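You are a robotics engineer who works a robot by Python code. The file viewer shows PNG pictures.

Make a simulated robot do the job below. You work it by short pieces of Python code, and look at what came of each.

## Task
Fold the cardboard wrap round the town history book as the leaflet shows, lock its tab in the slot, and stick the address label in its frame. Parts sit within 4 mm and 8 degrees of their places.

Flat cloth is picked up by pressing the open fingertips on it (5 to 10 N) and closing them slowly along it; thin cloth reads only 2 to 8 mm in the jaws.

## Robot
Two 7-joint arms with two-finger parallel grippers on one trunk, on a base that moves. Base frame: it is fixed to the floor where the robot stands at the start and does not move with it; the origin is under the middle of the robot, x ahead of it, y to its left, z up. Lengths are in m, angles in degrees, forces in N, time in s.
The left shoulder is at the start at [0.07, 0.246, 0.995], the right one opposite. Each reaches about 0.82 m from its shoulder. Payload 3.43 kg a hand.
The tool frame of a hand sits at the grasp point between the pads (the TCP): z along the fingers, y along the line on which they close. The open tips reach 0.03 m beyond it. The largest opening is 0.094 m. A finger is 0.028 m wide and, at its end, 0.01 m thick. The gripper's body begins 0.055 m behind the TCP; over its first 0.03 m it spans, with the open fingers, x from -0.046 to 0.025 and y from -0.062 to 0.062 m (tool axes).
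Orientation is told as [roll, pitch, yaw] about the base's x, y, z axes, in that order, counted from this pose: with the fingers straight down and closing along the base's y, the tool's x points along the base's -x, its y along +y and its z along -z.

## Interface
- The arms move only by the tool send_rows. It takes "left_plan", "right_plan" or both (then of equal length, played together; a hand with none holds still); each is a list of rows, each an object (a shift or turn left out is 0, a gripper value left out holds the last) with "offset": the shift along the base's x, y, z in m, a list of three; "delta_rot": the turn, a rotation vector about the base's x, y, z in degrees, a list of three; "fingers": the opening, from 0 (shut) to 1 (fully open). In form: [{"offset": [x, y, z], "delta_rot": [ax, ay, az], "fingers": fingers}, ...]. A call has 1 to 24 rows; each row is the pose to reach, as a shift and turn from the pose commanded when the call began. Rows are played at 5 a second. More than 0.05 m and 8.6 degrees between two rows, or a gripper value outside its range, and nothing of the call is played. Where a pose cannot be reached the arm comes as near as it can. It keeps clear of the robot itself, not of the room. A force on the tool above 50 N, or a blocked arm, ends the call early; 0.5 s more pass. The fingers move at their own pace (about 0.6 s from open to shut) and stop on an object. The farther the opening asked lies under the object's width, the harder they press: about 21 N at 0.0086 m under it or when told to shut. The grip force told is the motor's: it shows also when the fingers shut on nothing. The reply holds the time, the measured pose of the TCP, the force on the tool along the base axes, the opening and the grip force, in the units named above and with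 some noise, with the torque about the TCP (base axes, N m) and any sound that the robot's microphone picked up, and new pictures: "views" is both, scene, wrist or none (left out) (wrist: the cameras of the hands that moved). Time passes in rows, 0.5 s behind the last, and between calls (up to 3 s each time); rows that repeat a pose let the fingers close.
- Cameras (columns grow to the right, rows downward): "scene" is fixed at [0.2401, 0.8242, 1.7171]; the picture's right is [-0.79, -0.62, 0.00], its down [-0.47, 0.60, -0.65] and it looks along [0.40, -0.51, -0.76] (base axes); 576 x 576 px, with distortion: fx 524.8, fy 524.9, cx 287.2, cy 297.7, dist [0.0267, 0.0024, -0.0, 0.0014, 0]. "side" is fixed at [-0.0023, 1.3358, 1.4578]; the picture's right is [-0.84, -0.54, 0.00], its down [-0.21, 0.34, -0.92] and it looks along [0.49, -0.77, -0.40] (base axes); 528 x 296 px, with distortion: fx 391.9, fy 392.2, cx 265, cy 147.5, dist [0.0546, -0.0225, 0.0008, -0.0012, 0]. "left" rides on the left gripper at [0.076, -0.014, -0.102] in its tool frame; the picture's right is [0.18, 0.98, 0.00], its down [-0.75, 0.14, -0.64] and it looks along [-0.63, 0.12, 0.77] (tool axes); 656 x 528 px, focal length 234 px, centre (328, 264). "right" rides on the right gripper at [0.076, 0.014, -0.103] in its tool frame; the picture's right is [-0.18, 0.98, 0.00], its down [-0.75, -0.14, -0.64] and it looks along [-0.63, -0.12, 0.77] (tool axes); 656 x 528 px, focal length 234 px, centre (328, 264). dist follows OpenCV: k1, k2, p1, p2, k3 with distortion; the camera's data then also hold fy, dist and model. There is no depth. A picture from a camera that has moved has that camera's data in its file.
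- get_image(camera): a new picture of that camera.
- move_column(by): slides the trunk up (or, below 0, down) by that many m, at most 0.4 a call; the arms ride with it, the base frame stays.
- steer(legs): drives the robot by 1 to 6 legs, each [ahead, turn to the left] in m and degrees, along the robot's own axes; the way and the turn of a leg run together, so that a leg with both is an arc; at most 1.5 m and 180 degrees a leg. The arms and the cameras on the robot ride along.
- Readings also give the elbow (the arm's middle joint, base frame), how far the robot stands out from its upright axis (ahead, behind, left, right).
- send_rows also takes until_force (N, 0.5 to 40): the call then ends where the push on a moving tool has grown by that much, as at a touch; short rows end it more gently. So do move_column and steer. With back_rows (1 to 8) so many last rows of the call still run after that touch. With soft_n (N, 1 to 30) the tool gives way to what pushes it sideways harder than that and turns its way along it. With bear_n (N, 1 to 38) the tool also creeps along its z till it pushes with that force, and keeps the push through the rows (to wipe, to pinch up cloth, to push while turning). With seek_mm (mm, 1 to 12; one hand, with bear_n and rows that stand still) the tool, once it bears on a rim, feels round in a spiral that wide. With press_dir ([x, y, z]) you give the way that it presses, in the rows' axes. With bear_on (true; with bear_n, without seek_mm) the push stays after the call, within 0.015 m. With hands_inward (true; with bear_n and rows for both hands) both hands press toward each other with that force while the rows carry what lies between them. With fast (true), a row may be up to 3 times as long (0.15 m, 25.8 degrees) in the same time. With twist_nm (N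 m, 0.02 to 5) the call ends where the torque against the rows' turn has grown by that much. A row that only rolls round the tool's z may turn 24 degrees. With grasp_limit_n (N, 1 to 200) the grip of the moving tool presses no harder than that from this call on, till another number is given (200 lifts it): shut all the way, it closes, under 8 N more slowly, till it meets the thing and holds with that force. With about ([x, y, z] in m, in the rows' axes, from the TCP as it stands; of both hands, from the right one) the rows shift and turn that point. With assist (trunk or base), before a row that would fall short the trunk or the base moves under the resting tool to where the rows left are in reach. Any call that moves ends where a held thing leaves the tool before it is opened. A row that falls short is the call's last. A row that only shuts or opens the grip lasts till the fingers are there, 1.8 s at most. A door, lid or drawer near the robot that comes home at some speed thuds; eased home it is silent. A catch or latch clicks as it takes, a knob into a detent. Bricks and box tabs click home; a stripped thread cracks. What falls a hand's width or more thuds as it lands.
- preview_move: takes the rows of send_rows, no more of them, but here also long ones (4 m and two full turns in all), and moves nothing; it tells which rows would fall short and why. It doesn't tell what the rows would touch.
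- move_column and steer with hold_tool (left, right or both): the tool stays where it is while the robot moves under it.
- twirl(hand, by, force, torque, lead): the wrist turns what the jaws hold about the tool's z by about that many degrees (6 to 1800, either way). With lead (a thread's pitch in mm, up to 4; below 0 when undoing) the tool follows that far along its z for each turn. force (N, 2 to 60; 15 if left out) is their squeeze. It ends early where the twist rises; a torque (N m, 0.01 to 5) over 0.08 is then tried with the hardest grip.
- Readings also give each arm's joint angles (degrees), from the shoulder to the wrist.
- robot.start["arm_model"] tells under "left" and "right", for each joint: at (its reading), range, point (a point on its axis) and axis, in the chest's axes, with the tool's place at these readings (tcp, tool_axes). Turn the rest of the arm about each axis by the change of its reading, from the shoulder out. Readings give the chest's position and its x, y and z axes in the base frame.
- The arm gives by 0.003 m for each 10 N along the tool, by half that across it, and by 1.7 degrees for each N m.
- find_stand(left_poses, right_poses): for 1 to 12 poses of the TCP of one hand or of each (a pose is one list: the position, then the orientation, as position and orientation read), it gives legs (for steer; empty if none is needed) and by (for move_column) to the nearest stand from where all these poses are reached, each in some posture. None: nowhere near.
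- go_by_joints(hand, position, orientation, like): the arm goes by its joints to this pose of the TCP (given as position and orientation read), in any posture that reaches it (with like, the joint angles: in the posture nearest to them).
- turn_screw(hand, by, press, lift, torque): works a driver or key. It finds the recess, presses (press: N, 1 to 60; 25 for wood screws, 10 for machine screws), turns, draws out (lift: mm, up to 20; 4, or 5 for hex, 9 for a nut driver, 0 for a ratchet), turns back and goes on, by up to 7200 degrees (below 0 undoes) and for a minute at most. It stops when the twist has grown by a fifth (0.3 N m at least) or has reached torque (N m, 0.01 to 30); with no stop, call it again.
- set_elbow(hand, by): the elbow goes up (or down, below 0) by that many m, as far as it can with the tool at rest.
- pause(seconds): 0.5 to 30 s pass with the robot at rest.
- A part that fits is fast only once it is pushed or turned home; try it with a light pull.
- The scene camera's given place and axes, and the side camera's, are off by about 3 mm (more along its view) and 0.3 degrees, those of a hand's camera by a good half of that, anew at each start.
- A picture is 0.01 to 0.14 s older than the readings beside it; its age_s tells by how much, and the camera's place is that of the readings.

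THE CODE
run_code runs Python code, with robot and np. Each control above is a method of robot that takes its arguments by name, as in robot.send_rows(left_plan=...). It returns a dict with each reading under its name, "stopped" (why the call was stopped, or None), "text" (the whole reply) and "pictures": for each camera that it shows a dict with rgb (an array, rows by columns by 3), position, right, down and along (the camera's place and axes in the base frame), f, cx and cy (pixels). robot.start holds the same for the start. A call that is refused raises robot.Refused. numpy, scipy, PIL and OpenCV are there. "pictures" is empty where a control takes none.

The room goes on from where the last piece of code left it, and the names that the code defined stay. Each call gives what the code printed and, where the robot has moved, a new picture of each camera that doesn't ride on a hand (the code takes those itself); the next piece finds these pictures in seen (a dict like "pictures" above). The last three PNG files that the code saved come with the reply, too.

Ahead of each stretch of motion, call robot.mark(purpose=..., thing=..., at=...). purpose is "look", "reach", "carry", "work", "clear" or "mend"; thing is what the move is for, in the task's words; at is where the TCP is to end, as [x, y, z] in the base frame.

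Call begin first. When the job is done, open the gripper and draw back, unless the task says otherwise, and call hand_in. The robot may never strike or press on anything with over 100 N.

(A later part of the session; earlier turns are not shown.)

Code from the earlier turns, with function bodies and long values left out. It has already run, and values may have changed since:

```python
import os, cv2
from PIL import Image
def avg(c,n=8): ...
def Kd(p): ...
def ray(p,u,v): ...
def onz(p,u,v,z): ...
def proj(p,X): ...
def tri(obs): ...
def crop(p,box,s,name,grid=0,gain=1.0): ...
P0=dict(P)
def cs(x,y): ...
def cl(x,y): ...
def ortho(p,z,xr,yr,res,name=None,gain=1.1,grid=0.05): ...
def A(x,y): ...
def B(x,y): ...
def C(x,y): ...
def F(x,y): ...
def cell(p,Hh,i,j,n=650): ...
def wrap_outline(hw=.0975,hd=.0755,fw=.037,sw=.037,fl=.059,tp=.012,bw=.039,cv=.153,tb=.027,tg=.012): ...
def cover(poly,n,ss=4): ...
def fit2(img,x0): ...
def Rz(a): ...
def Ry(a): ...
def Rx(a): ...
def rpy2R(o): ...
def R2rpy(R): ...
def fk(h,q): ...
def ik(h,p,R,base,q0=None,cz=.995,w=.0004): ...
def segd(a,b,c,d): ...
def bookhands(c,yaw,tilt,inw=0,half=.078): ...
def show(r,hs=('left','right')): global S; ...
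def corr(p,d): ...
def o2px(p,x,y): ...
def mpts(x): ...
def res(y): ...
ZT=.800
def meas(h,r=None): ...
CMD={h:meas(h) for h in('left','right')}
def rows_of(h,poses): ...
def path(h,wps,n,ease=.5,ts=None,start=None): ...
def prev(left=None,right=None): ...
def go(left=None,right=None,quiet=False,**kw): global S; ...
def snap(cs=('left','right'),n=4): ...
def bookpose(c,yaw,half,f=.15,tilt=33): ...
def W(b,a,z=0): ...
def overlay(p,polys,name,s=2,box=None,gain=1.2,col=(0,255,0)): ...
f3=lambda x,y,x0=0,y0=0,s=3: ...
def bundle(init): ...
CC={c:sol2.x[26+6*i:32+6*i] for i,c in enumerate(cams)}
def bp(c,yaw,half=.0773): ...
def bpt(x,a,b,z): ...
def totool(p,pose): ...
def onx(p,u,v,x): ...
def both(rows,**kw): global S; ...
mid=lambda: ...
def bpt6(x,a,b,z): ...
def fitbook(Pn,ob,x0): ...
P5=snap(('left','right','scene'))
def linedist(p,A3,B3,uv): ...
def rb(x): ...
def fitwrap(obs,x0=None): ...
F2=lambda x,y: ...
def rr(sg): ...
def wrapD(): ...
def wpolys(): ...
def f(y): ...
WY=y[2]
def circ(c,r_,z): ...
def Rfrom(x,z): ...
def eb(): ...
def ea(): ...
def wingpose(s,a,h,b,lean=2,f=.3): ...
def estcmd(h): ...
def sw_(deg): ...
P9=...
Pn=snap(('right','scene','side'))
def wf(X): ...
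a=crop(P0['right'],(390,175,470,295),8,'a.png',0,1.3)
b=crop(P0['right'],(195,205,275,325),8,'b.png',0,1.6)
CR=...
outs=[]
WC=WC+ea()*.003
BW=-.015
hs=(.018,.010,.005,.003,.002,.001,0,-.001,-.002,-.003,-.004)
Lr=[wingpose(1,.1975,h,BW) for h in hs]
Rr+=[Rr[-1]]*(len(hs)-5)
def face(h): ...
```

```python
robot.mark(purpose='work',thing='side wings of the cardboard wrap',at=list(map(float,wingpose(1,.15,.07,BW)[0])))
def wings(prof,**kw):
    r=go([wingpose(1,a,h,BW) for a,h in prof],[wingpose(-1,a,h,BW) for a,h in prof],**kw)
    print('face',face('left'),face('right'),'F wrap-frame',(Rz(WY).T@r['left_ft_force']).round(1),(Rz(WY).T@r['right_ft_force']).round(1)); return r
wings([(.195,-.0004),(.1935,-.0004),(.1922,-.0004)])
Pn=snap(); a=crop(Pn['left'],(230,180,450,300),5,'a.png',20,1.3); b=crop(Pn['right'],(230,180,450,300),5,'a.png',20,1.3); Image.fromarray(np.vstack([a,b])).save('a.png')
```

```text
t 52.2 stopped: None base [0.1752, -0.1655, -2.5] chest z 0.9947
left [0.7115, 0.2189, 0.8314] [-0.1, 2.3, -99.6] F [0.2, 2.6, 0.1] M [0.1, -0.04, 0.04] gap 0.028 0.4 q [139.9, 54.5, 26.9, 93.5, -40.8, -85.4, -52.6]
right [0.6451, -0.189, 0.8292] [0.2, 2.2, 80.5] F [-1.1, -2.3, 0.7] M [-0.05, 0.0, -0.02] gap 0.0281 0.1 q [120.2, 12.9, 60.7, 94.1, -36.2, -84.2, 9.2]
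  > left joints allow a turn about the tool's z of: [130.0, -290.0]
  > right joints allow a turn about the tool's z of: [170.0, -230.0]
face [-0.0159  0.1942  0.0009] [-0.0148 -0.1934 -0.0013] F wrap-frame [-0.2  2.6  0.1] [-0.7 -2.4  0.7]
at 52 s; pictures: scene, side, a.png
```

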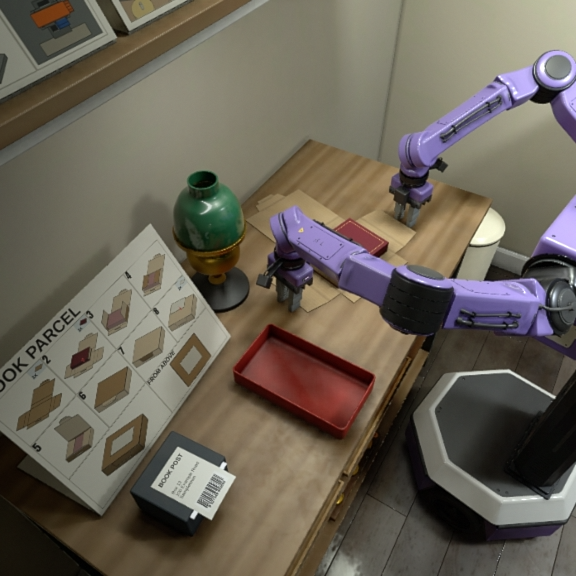

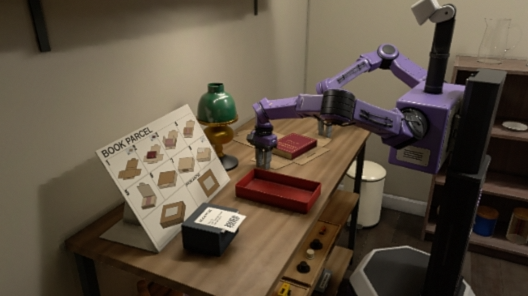

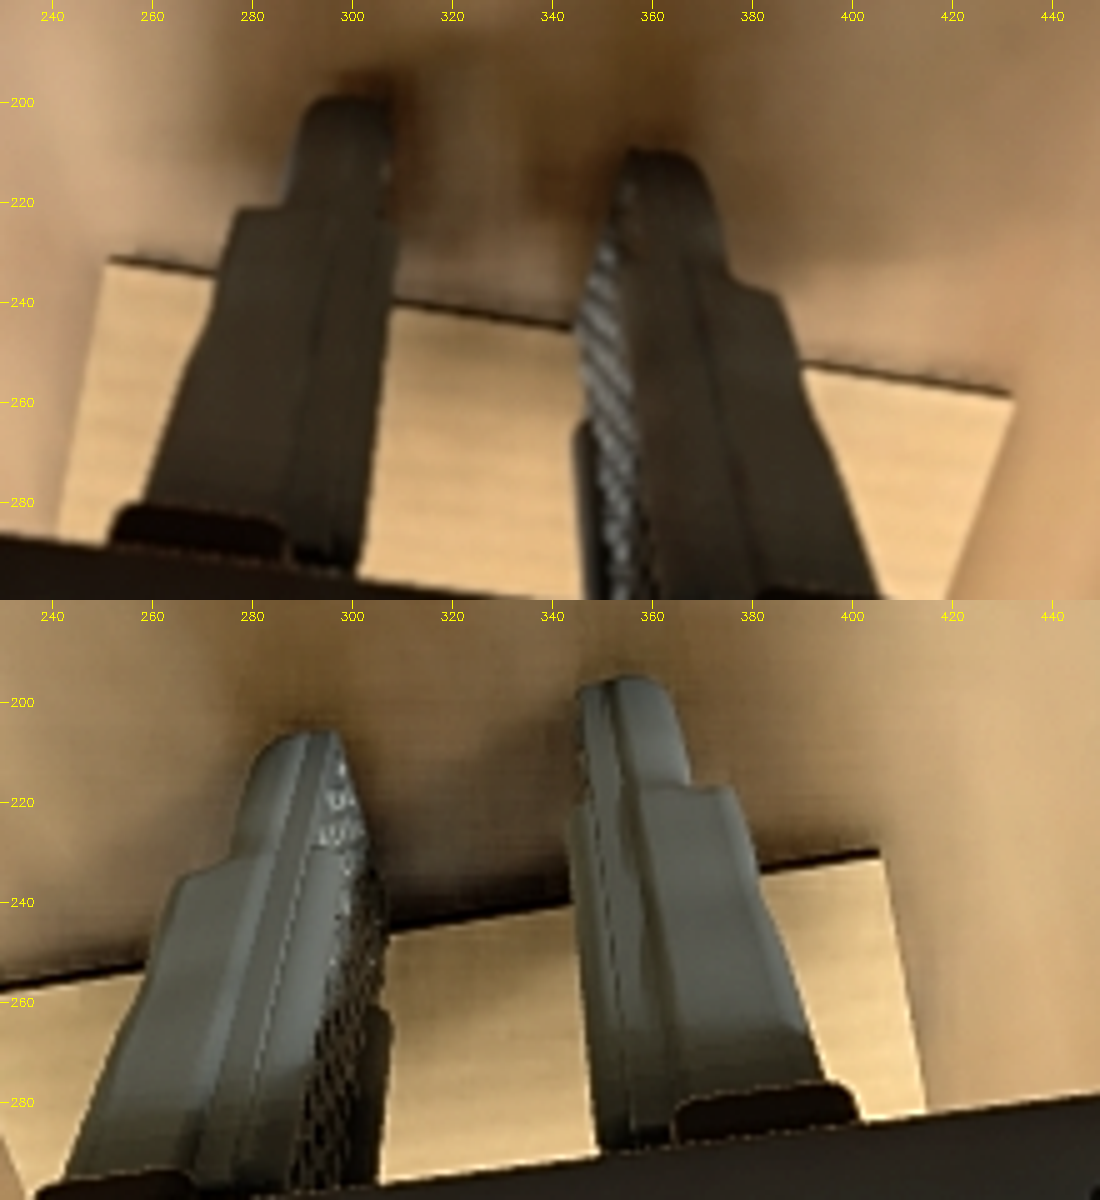

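```python
A0=.1933
prof=[(.1912,-.0010),(.1908,-.0008),(.1905,.002),(.1900,.007),(.1890,.013),(.1874,.020),(.1850,.027),(.1820,.034),(.1783,.041)]
r=wings(prof)
Pn=snap(('left','right','scene','side')); a=crop(Pn['left'],(130,150,550,380),3,'a.png',20,1.3); b=crop(Pn['right'],(130,150,550,380),3,'a.png',20,1.3); Image.fromarray(np.vstack([a,b])).save('a.png')
crop(Pn['side'],(240,90,350,180),11,'b.png',20,1.3); crop(Pn['scene'],(260,170,430,330),7,'c.png',20,1.3);
```

```text
t 54.5 stopped: None base [0.1752, -0.1655, -2.5] chest z 0.9947
left [0.7078, 0.2056, 0.8713] [-0.1, 2.2, -99.6] F [0.0, 0.0, 1.0] M [0.01, 0.01, -0.04] gap 0.0277 0.1 q [145.3, 52.6, 26.6, 94.3, -35.5, -90.5, -49.9]
right [0.6467, -0.1741, 0.873] [0.1, 2.0, 80.6] F [0.7, -0.8, 0.5] M [0.0, 0.03, -0.04] gap 0.0281 0.0 q [124.0, 10.8, 62.4, 90.6, -29.3, -88.9, 9.4]
  > left joints allow a turn about the tool's z of: [140.0, -290.0]
  > right joints allow a turn about the tool's z of: [170.0, -230.0]
face [-0.0174  0.1804  0.0408] [-0.0156 -0.1784  0.0425] F wrap-frame [0. 0. 1.] [ 0.8 -0.7  0.5]
at 55 s; pictures: scene, side, a.png, b.png, c.png
```

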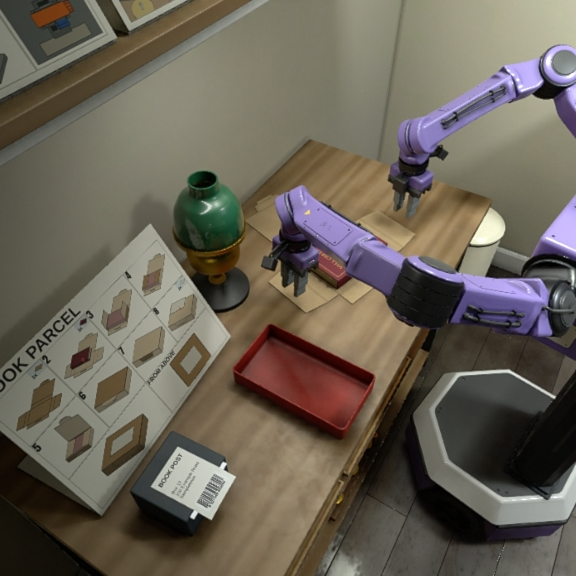

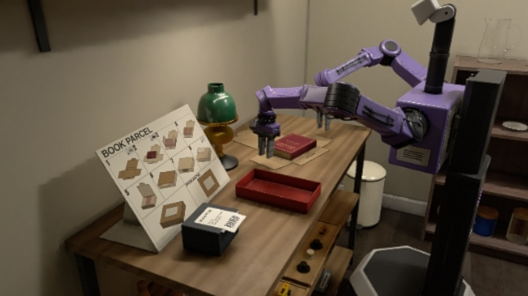

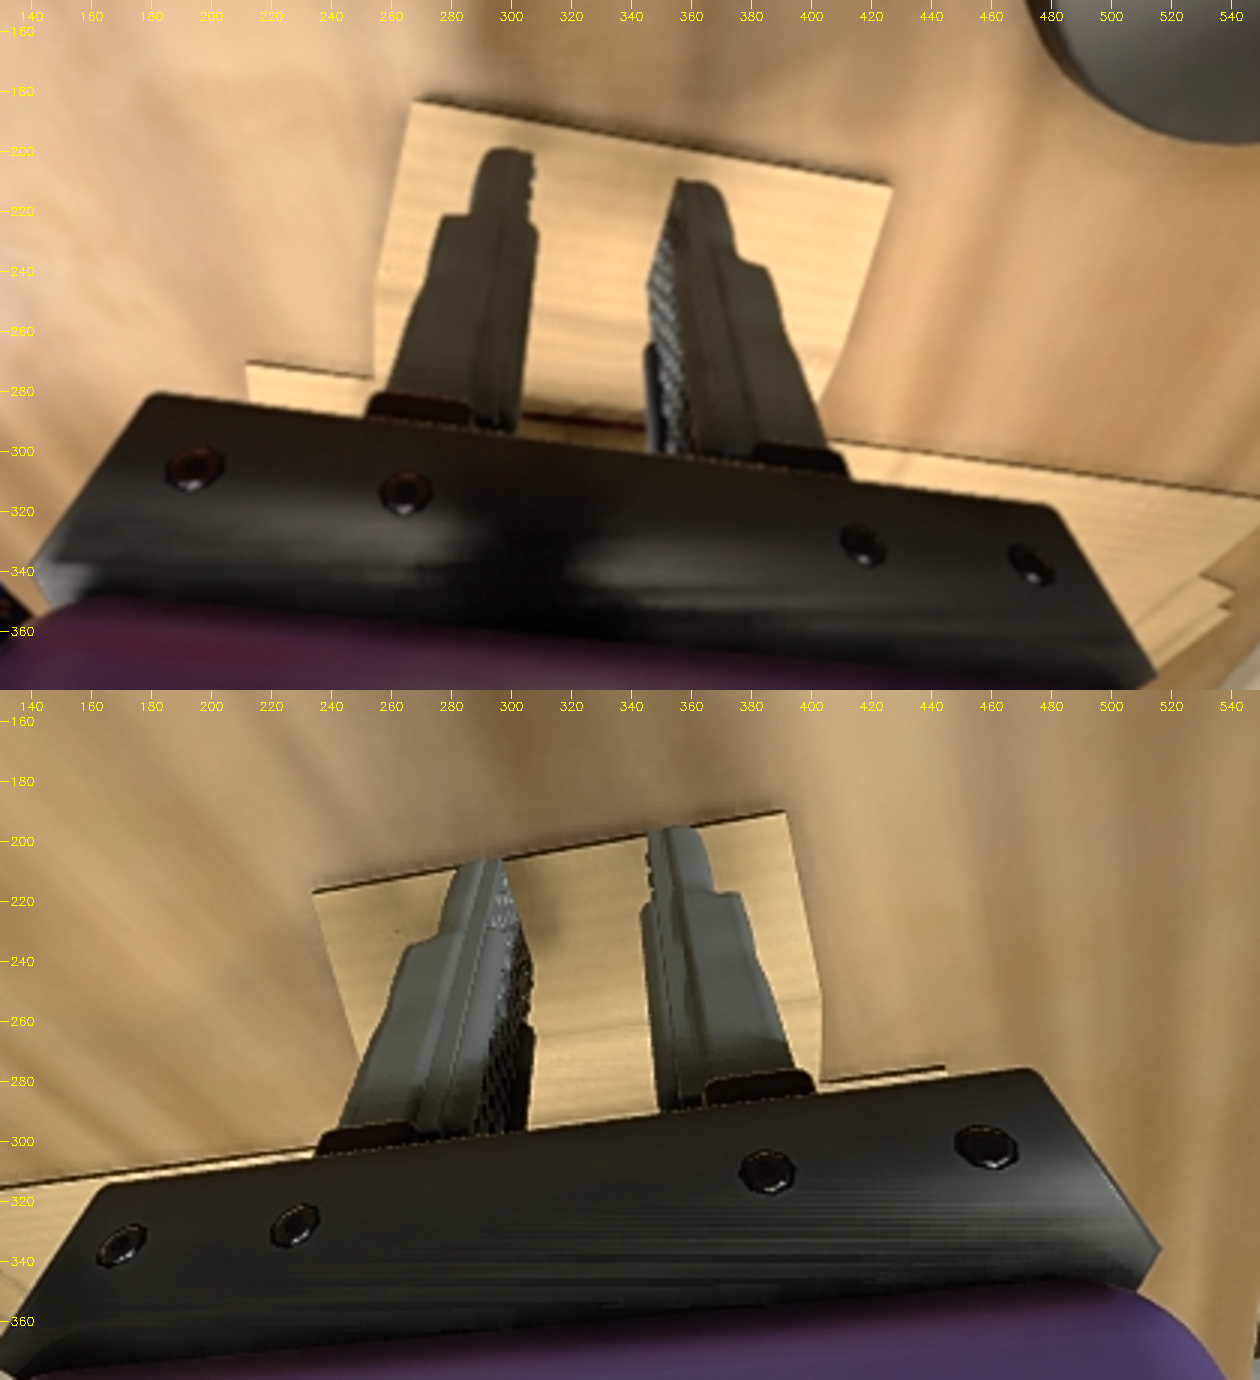

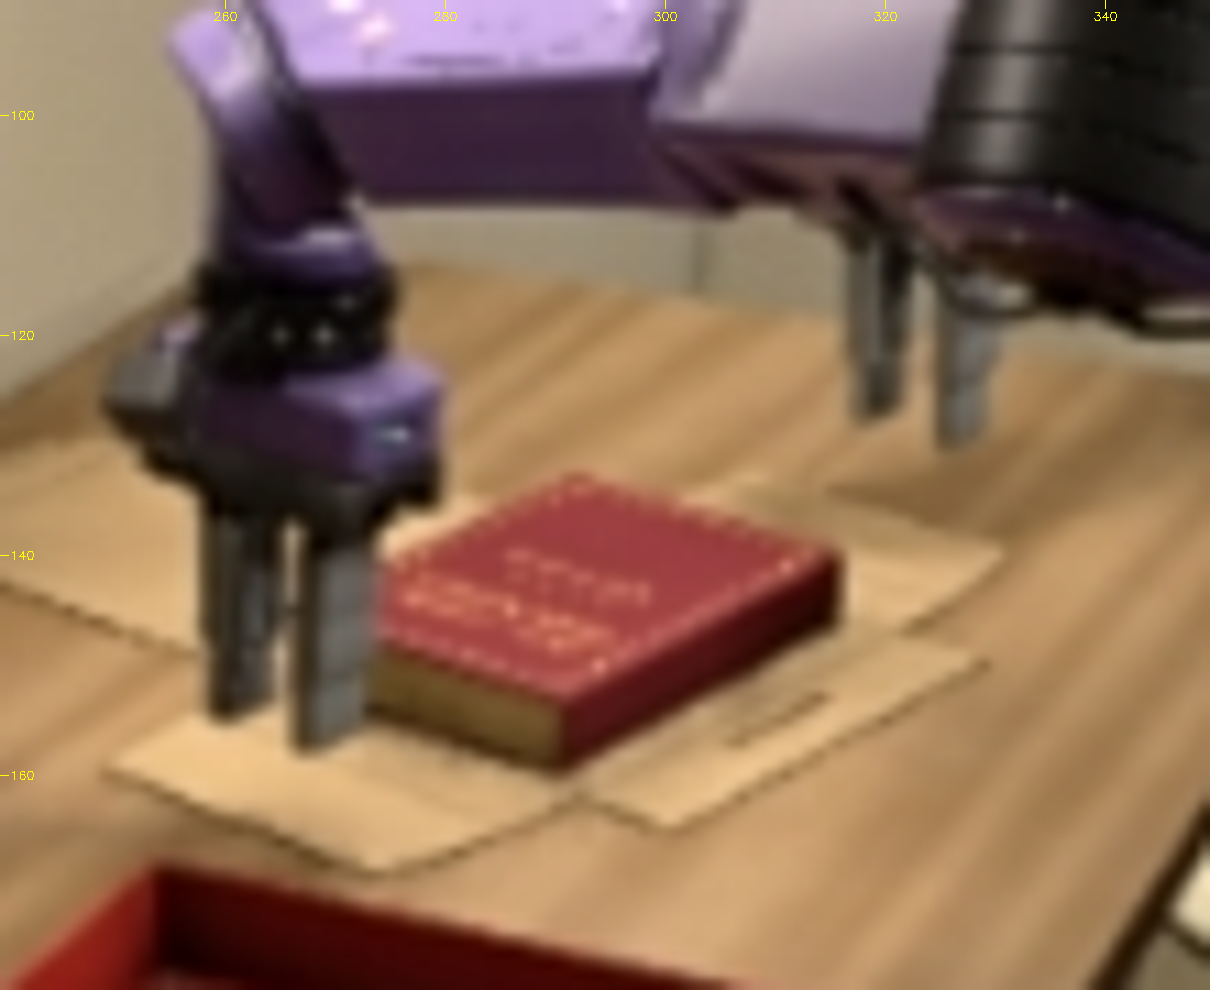

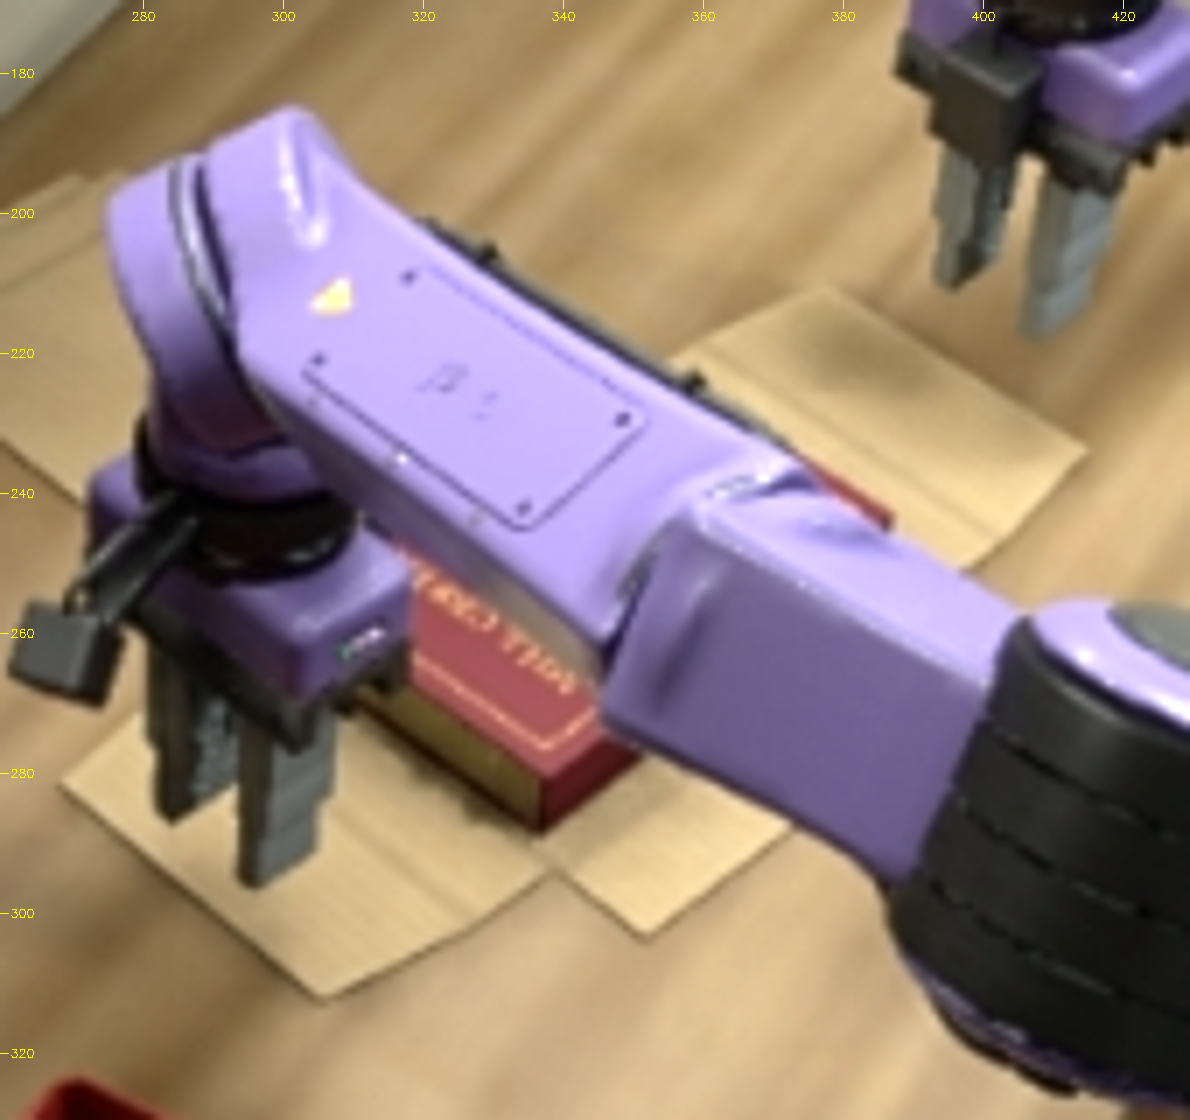

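```python
PA=Pn
for c,dd,y0 in(('left',dict(front=(412,103),back=(893,187),ffL=(246,364),bFL=(373,381)),0),('right',dict(back=(313,893),front=(786,813),ffR=(946,1069),bFR=(821,1084)),690)):
    for n,(u,v) in dd.items(): print(c,n,wf(onz(PA[c],*f3(u,v-y0,130,150,3),.8018)))
for n,uv in dict(wLf=(322,998),wLb=(59,785),ffL=(647,939),bFL=(553,872),wRf=(1088,450),wRb=(820,283)).items(): print('scene',n,wf(onz(PA['scene'],*f3(*uv,260,170,7),.8018)))
for n,uv in dict(bookFL0=(541,833),bookFL1=(541,779)).items(): print('scene',n,wf(onz(PA['scene'],*f3(*uv,260,170,7),.8018+(.0295 if n[-1]=='1' else 0))))
```

```text
left front [-0.0662  0.1972  0.0018]
left back [0.0619 0.1974 0.0018]
left ffL [-0.1166  0.1027  0.0018]
left bFL [-0.0766  0.1025  0.0018]
right back [ 0.0593 -0.1893  0.0018]
right front [-0.0676 -0.1881  0.0018]
right ffR [-0.1171 -0.092   0.0018]
right bFR [-0.0771 -0.0927  0.0018]
scene wLf [-0.0627  0.1972  0.0018]
scene wLb [0.0639 0.1987 0.0018]
scene ffL [-0.1161  0.1023  0.0018]
scene bFL [-0.0755  0.1039  0.0018]
scene wRf [-0.0651 -0.1876  0.0018]
scene wRb [ 0.0632 -0.1867  0.0018]
scene bookFL0 [-0.0608  0.0944  0.0018]
scene bookFL1 [-0.0612  0.0979  0.0313]
at 55 s; pictures: none, as the robot has not moved
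```

```python
WC=WC+ea()*.0047-eb()*.0018
robot.mark(purpose='mend',thing='right wing of the cardboard wrap',at=list(map(float,wingpose(-1,.186,.01,0)[0])))
prof=[(.190,.034),(.197,.022),(.1985,.010),(.1985,.003),(.198,-.001),(.197,-.0025),(.195,-.0025),(.193,-.0025),(.1912,-.0025),(.190,-.001),(.1888,.002),(.1872,.006),(.1855,.010)]
bs=[-.008,-.002]+[.003]*11
r=go(right=[wingpose(-1,a,h,b) for (a,h),b in zip(prof,bs)])
print(face('right'),(Rz(WY).T@r['right_ft_force']).round(1))
Pn=snap(('right','left','side'),2); overlay(Pn['right'],wpolys(),'a.png',4,(180,150,480,350),1.3); overlay(Pn['left'],wpolys(),'b.png',4,(180,150,480,350),1.3); crop(Pn['side'],(280,100,350,170),14,'c.png',20,1.3);
```

```text
t 57.7 stopped: None base [0.1752, -0.1655, -2.5] chest z 0.9967
right [0.6624, -0.1788, 0.8402] [0.1, 2.0, 80.6] F [0.5, 0.9, 0.4] M [-0.04, 0.03, 0.02] gap 0.0281 0.0 q [119.3, 10.4, 61.4, 88.4, -33.9, -86.7, 7.7]
  > right joints allow a turn about the tool's z of: [170.0, -230.0]
[ 0.0024 -0.1852  0.0097] [0.3 1.  0.4]
at 58 s; pictures: scene, side, a.png, b.png, c.png
```

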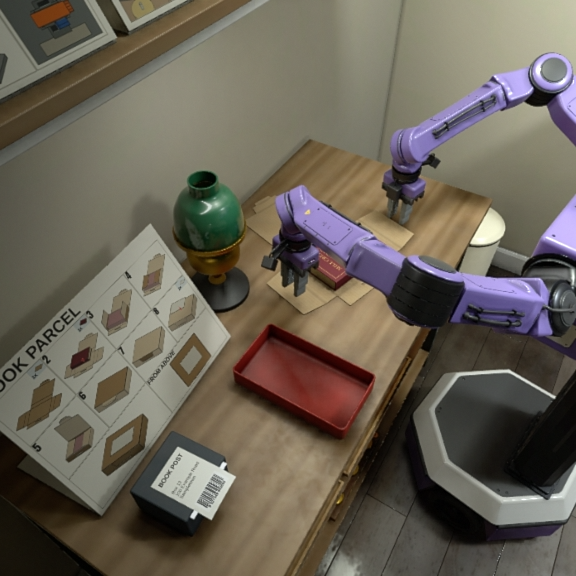

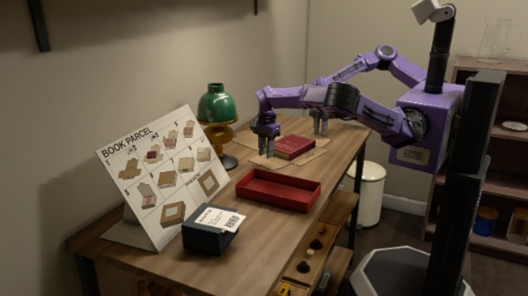

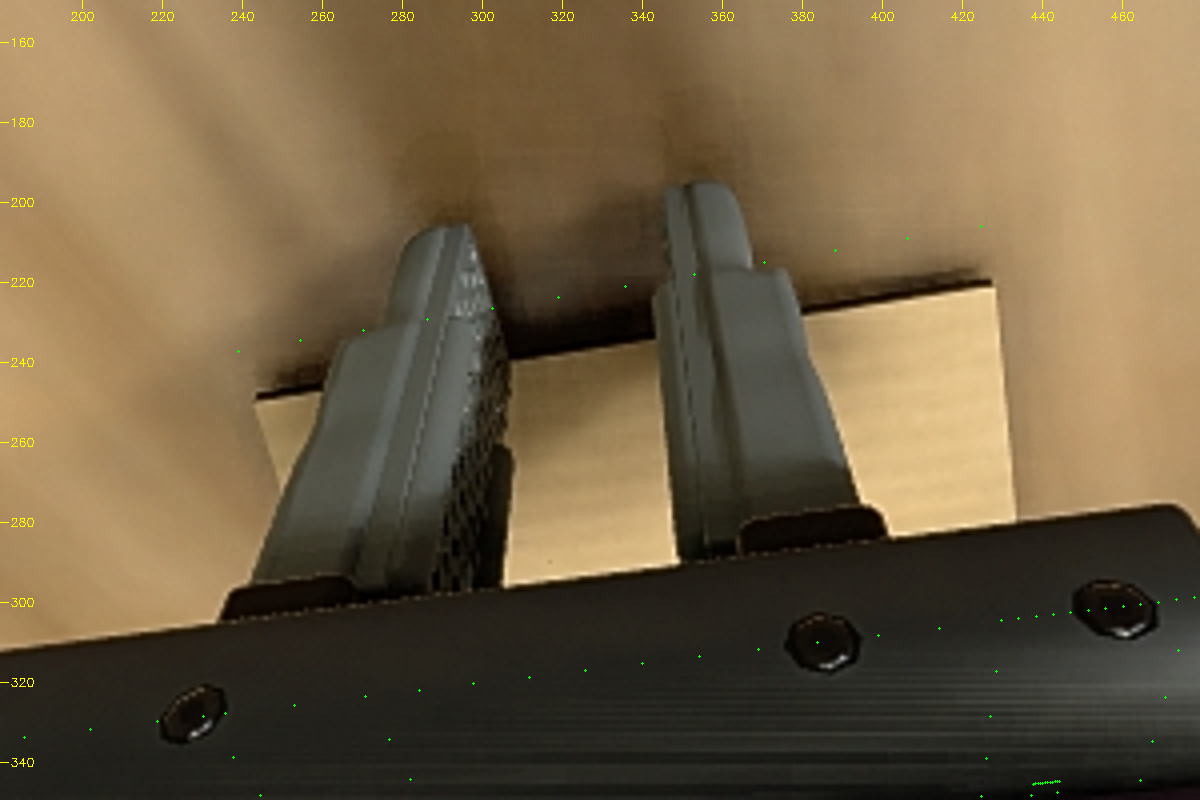

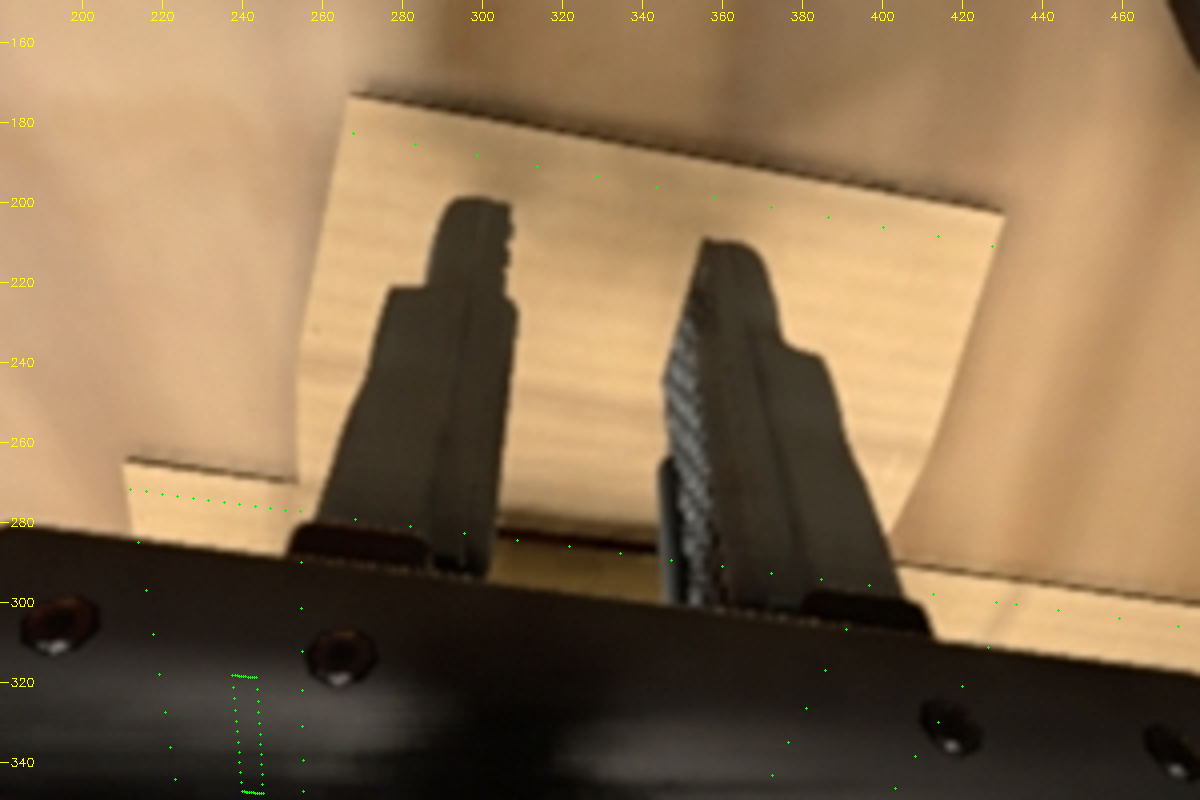

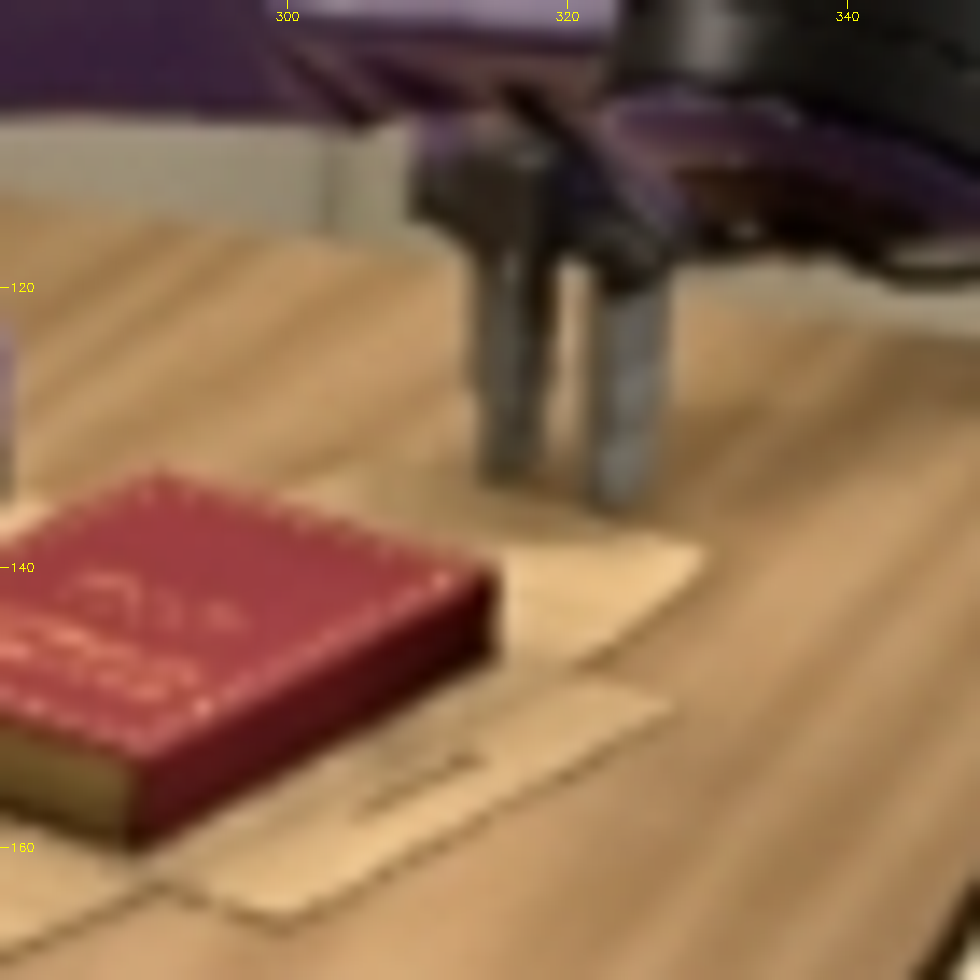

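```python
for z in(.8018,.806,.810):
    a=wf(onz(Pn['right'],*f3(256,401,180,150,4),z)); b=wf(onz(Pn['right'],*f3(992,286,180,150,4),z)); print(z,a,b,a[0]-b[0])
print(wf(onz(Pn['left'],*f3(351,96,180,150,4),.8018)),wf(onz(Pn['left'],*f3(1006,216,180,150,4),.8018)))
print(Pn['right']['age_s'])
Pm=snap(('right',),2); crop(Pm['right'],(270,190,390,270),10,'a.png',10,1.8);
```

```text
0.8018 [ 0.065  -0.1825  0.0018] [-0.0663 -0.1818  0.0018] 0.1313
0.806 [ 0.0626 -0.185   0.006 ] [-0.0648 -0.1843  0.006 ] 0.1274
0.81 [ 0.0603 -0.1874  0.01  ] [-0.0634 -0.1867  0.01  ] 0.1237
[-0.0643  0.2     0.0018] [0.0637 0.1998 0.0018]
0.036
at 58 s; pictures: a.png
```

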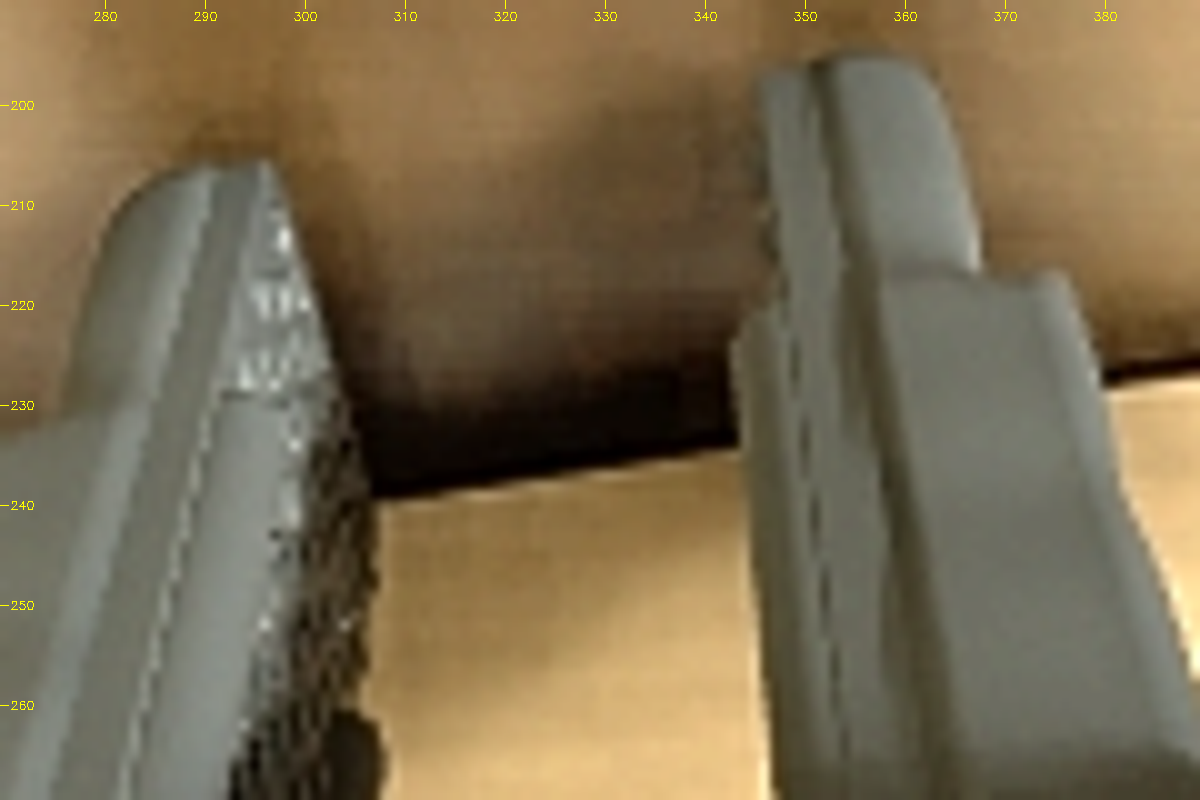

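```python
WC=WC+ea()*.0075
robot.mark(purpose='work',thing='right wing of the cardboard wrap',at=list(map(float,wingpose(-1,.175,.036,0)[0])))
prof=[(.1965,.008),(.197,.002),(.196,-.001),(.1935,-.001),(.1915,-.0005),(.1897,.004),(.1878,.010),(.1855,.017),(.1826,.024),(.1790,.031),(.1755,.036)]
r=go(right=[wingpose(-1,a,h,.003) for a,h in prof])
print(face('right'),(Rz(WY).T@r['right_ft_force']).round(1))
Pn=snap(('right','left','side','scene'),2); overlay(Pn['right'],wpolys(),'a.png',4,(180,150,480,350),1.3); overlay(Pn['left'],wpolys(),'b.png',4,(180,150,480,350),1.3); crop(Pn['side'],(280,100,350,170),14,'c.png',20,1.3);
```

```text
t 60.3 stopped: None base [0.1752, -0.1655, -2.5] chest z 0.9966
right [0.6655, -0.1631, 0.8659] [0.2, 2.1, 80.7] F [-0.3, -2.3, 0.0] M [-0.06, 0.02, 0.01] gap 0.0281 0.1 q [120.9, 7.5, 63.0, 84.3, -29.6, -90.5, 8.3]
  > right joints allow a turn about the tool's z of: [160.0, -230.0]
[ 0.0028 -0.1767  0.0354] [ 0.1 -2.3  0. ]
at 60 s; pictures: scene, side, a.png, b.png, c.png
```

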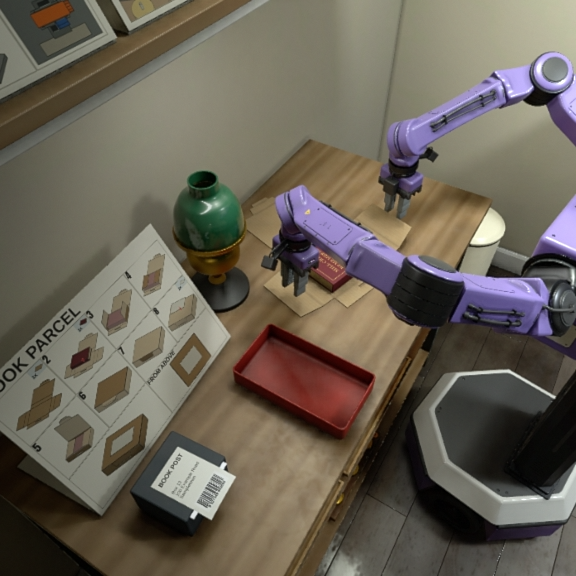

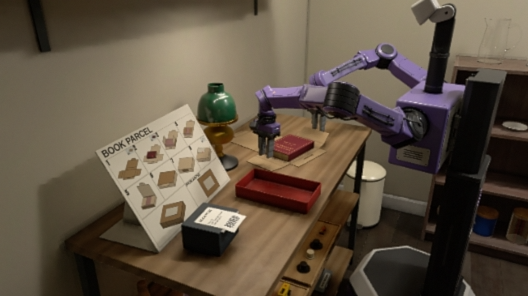

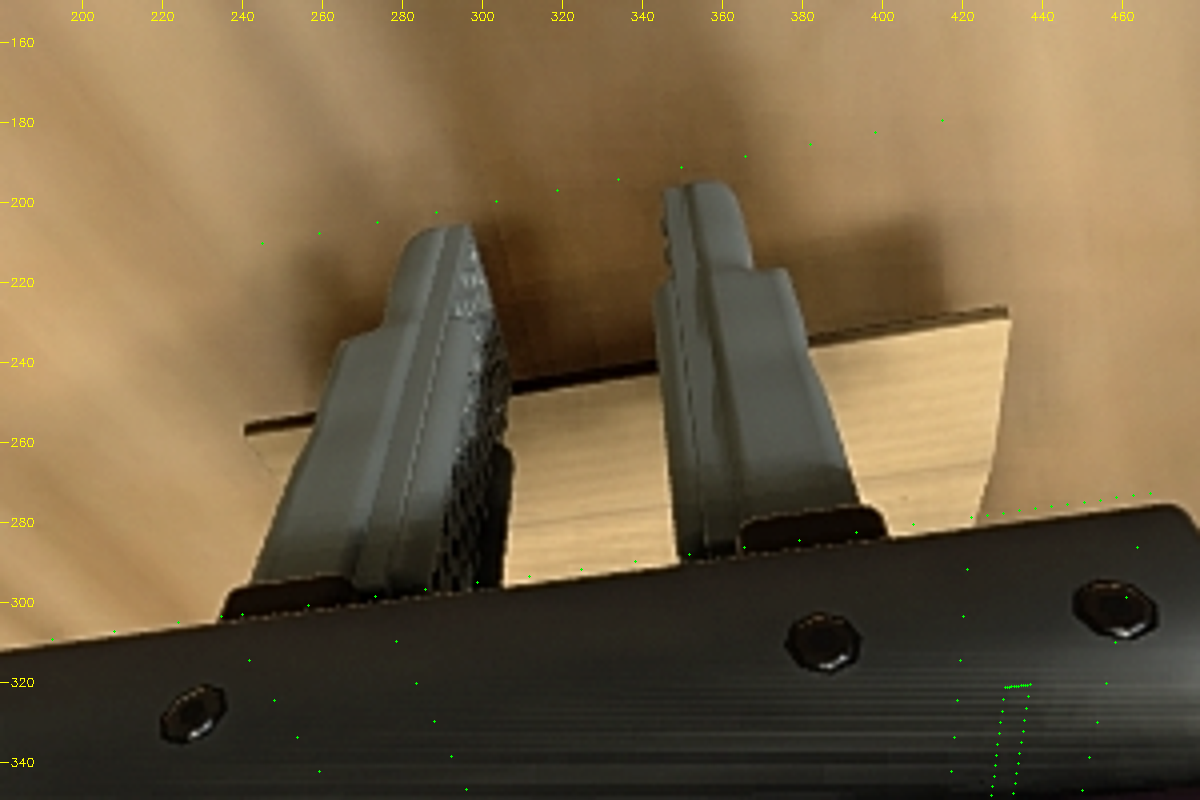

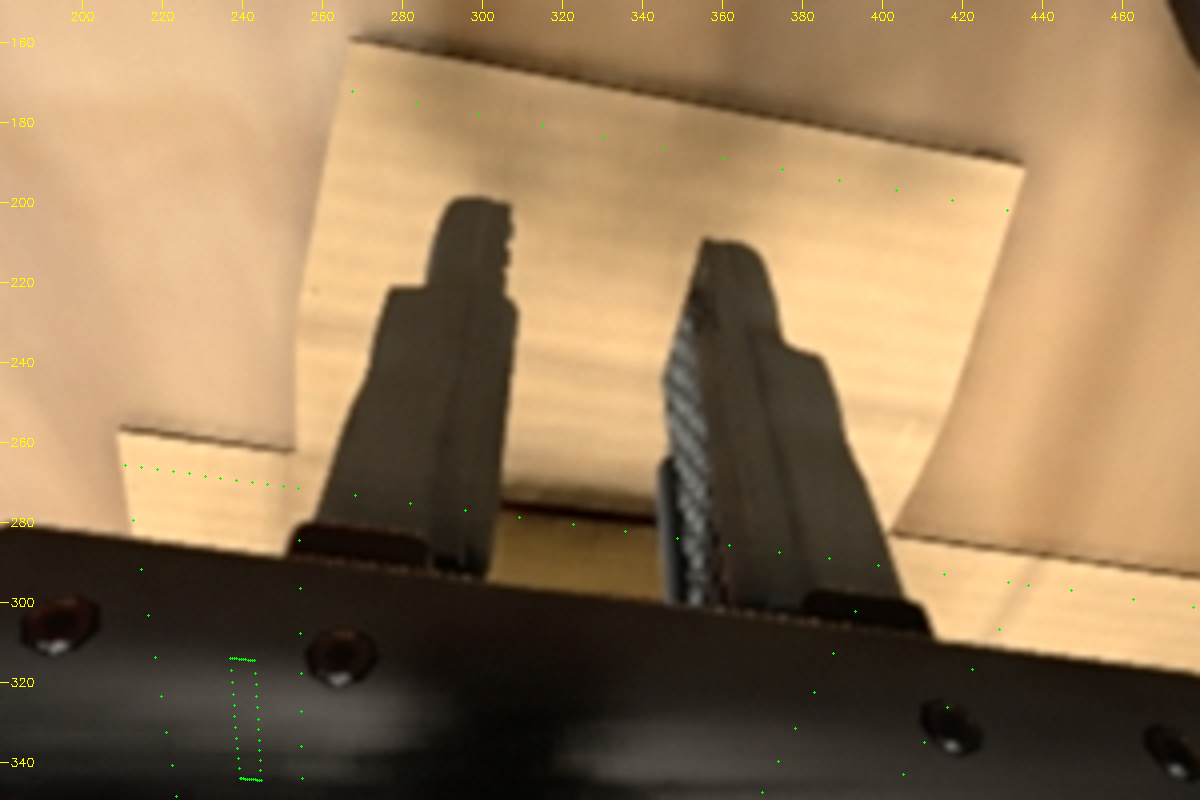

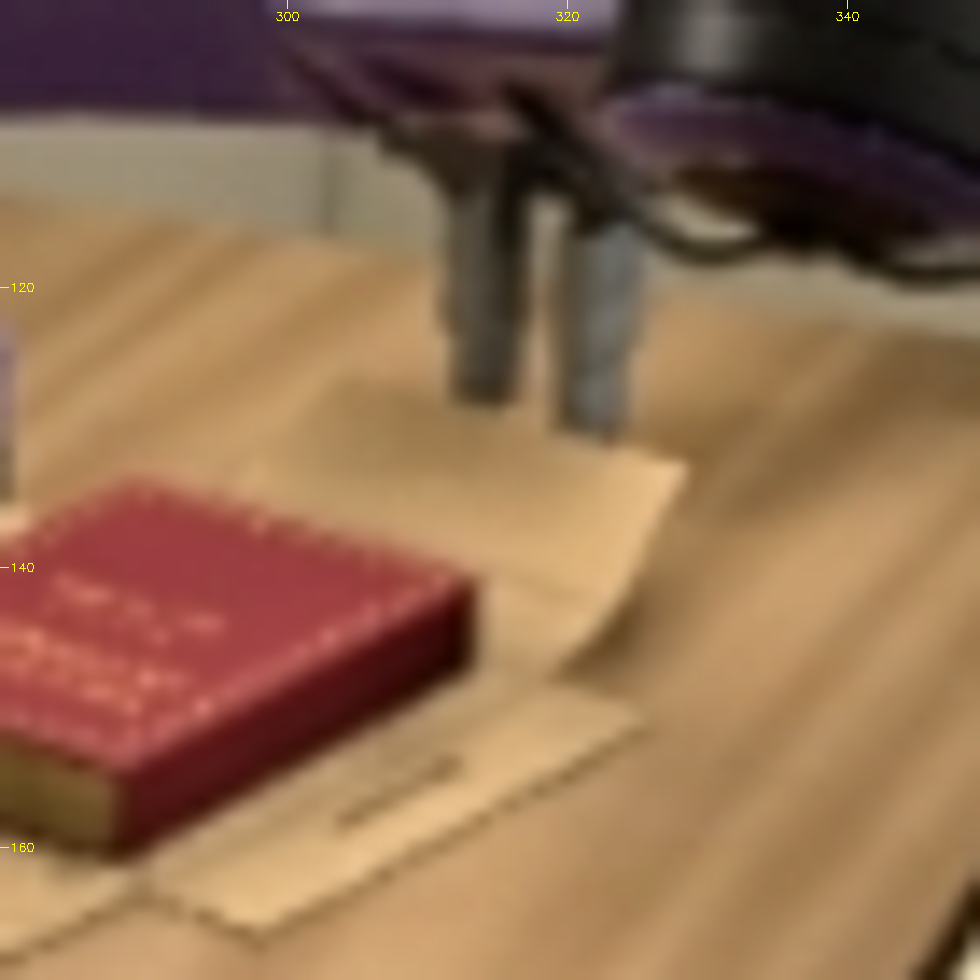

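```python
xw=fitwrap([(Pn['left'],'wLf',f3(349,42,180,150,4)),(Pn['left'],'wLb',f3(1025,168,180,150,4)),(Pn['left'],'ffL',f3(118,430,180,150,4)),(Pn['left'],'bFL',f3(294,453,180,150,4)),(Pn['left'],'bBL',f3(891,534,180,150,4))])
WC=np.array([xw[0],xw[1],ZT]); WY=xw[2]
fp=face('right'); cp=wf(CMD['right'][0]+CMD['right'][1]@[-.014,0,.03]); print(fp,cp)
Rw=.0968
prof=[]
for ph in(27,32,37,42,48,54,60,66,72,78,84,89,93,95):
    t=np.radians(ph); bias=np.interp(ph,[23,50,70,95],[.001,.0035,.004,.004])
    prof.append((.0965+Rw*np.cos(t)+.001*np.sin(t)-bias,min(Rw*np.sin(t)-.003,.085)))
print(np.round(prof,4))
robot.mark(purpose='work',thing='right wing of the cardboard wrap',at=list(map(float,wingpose(-1,*prof[-1],0)[0])))
r=go(right=[wingpose(-1,a,h,cp[0]) for a,h in prof])
print(face('right'),(Rz(WY).T@r['right_ft_force']).round(1))
Pn=snap(('right','left','side','scene'),2); overlay(Pn['right'],wpolys(),'a.png',2); overlay(Pn['left'],wpolys(),'b.png',4,(180,100,480,350),1.3); crop(Pn['side'],(240,90,350,180),11,'c.png',20,1.3);
```

```text
wrap [ 0.6942  0.0336 -9.4835] [ 0.2 -1.3  0.2 -0.7 -0.3  0.8  0.3  1.2 -0.6  1.4]
[ 0.004  -0.1858  0.0354] [ 0.0041 -0.1846  0.036 ]
[[0.1818 0.0409]
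 [0.1773 0.0483]
 [0.1721 0.0553]
 [0.1663 0.0618]
 [0.1587 0.0689]
 [0.1506 0.0753]
 [0.142  0.0808]
 [0.1329 0.085 ]
 [0.1234 0.085 ]
 [0.1136 0.085 ]
 [0.1036 0.085 ]
 [0.0952 0.085 ]
 [0.0884 0.085 ]
 [0.0851 0.085 ]]
t 63.7 stopped: None base [0.1752, -0.1655, -2.5] chest z 0.9962
right [0.6817, -0.0651, 0.9149] [0.2, 1.9, 80.6] F [-0.2, -1.4, 0.6] M [-0.05, 0.01, -0.02] gap 0.0281 0.0 q [119.8, -13.0, 65.7, 55.8, -16.7, -103.7, 9.6]
  > right joints allow a turn about the tool's z of: [70.0, -220.0]
[ 0.0038 -0.0864  0.0845] [ 0.  -1.4  0.6]
at 64 s; pictures: scene, side, a.png, b.png, c.png
```

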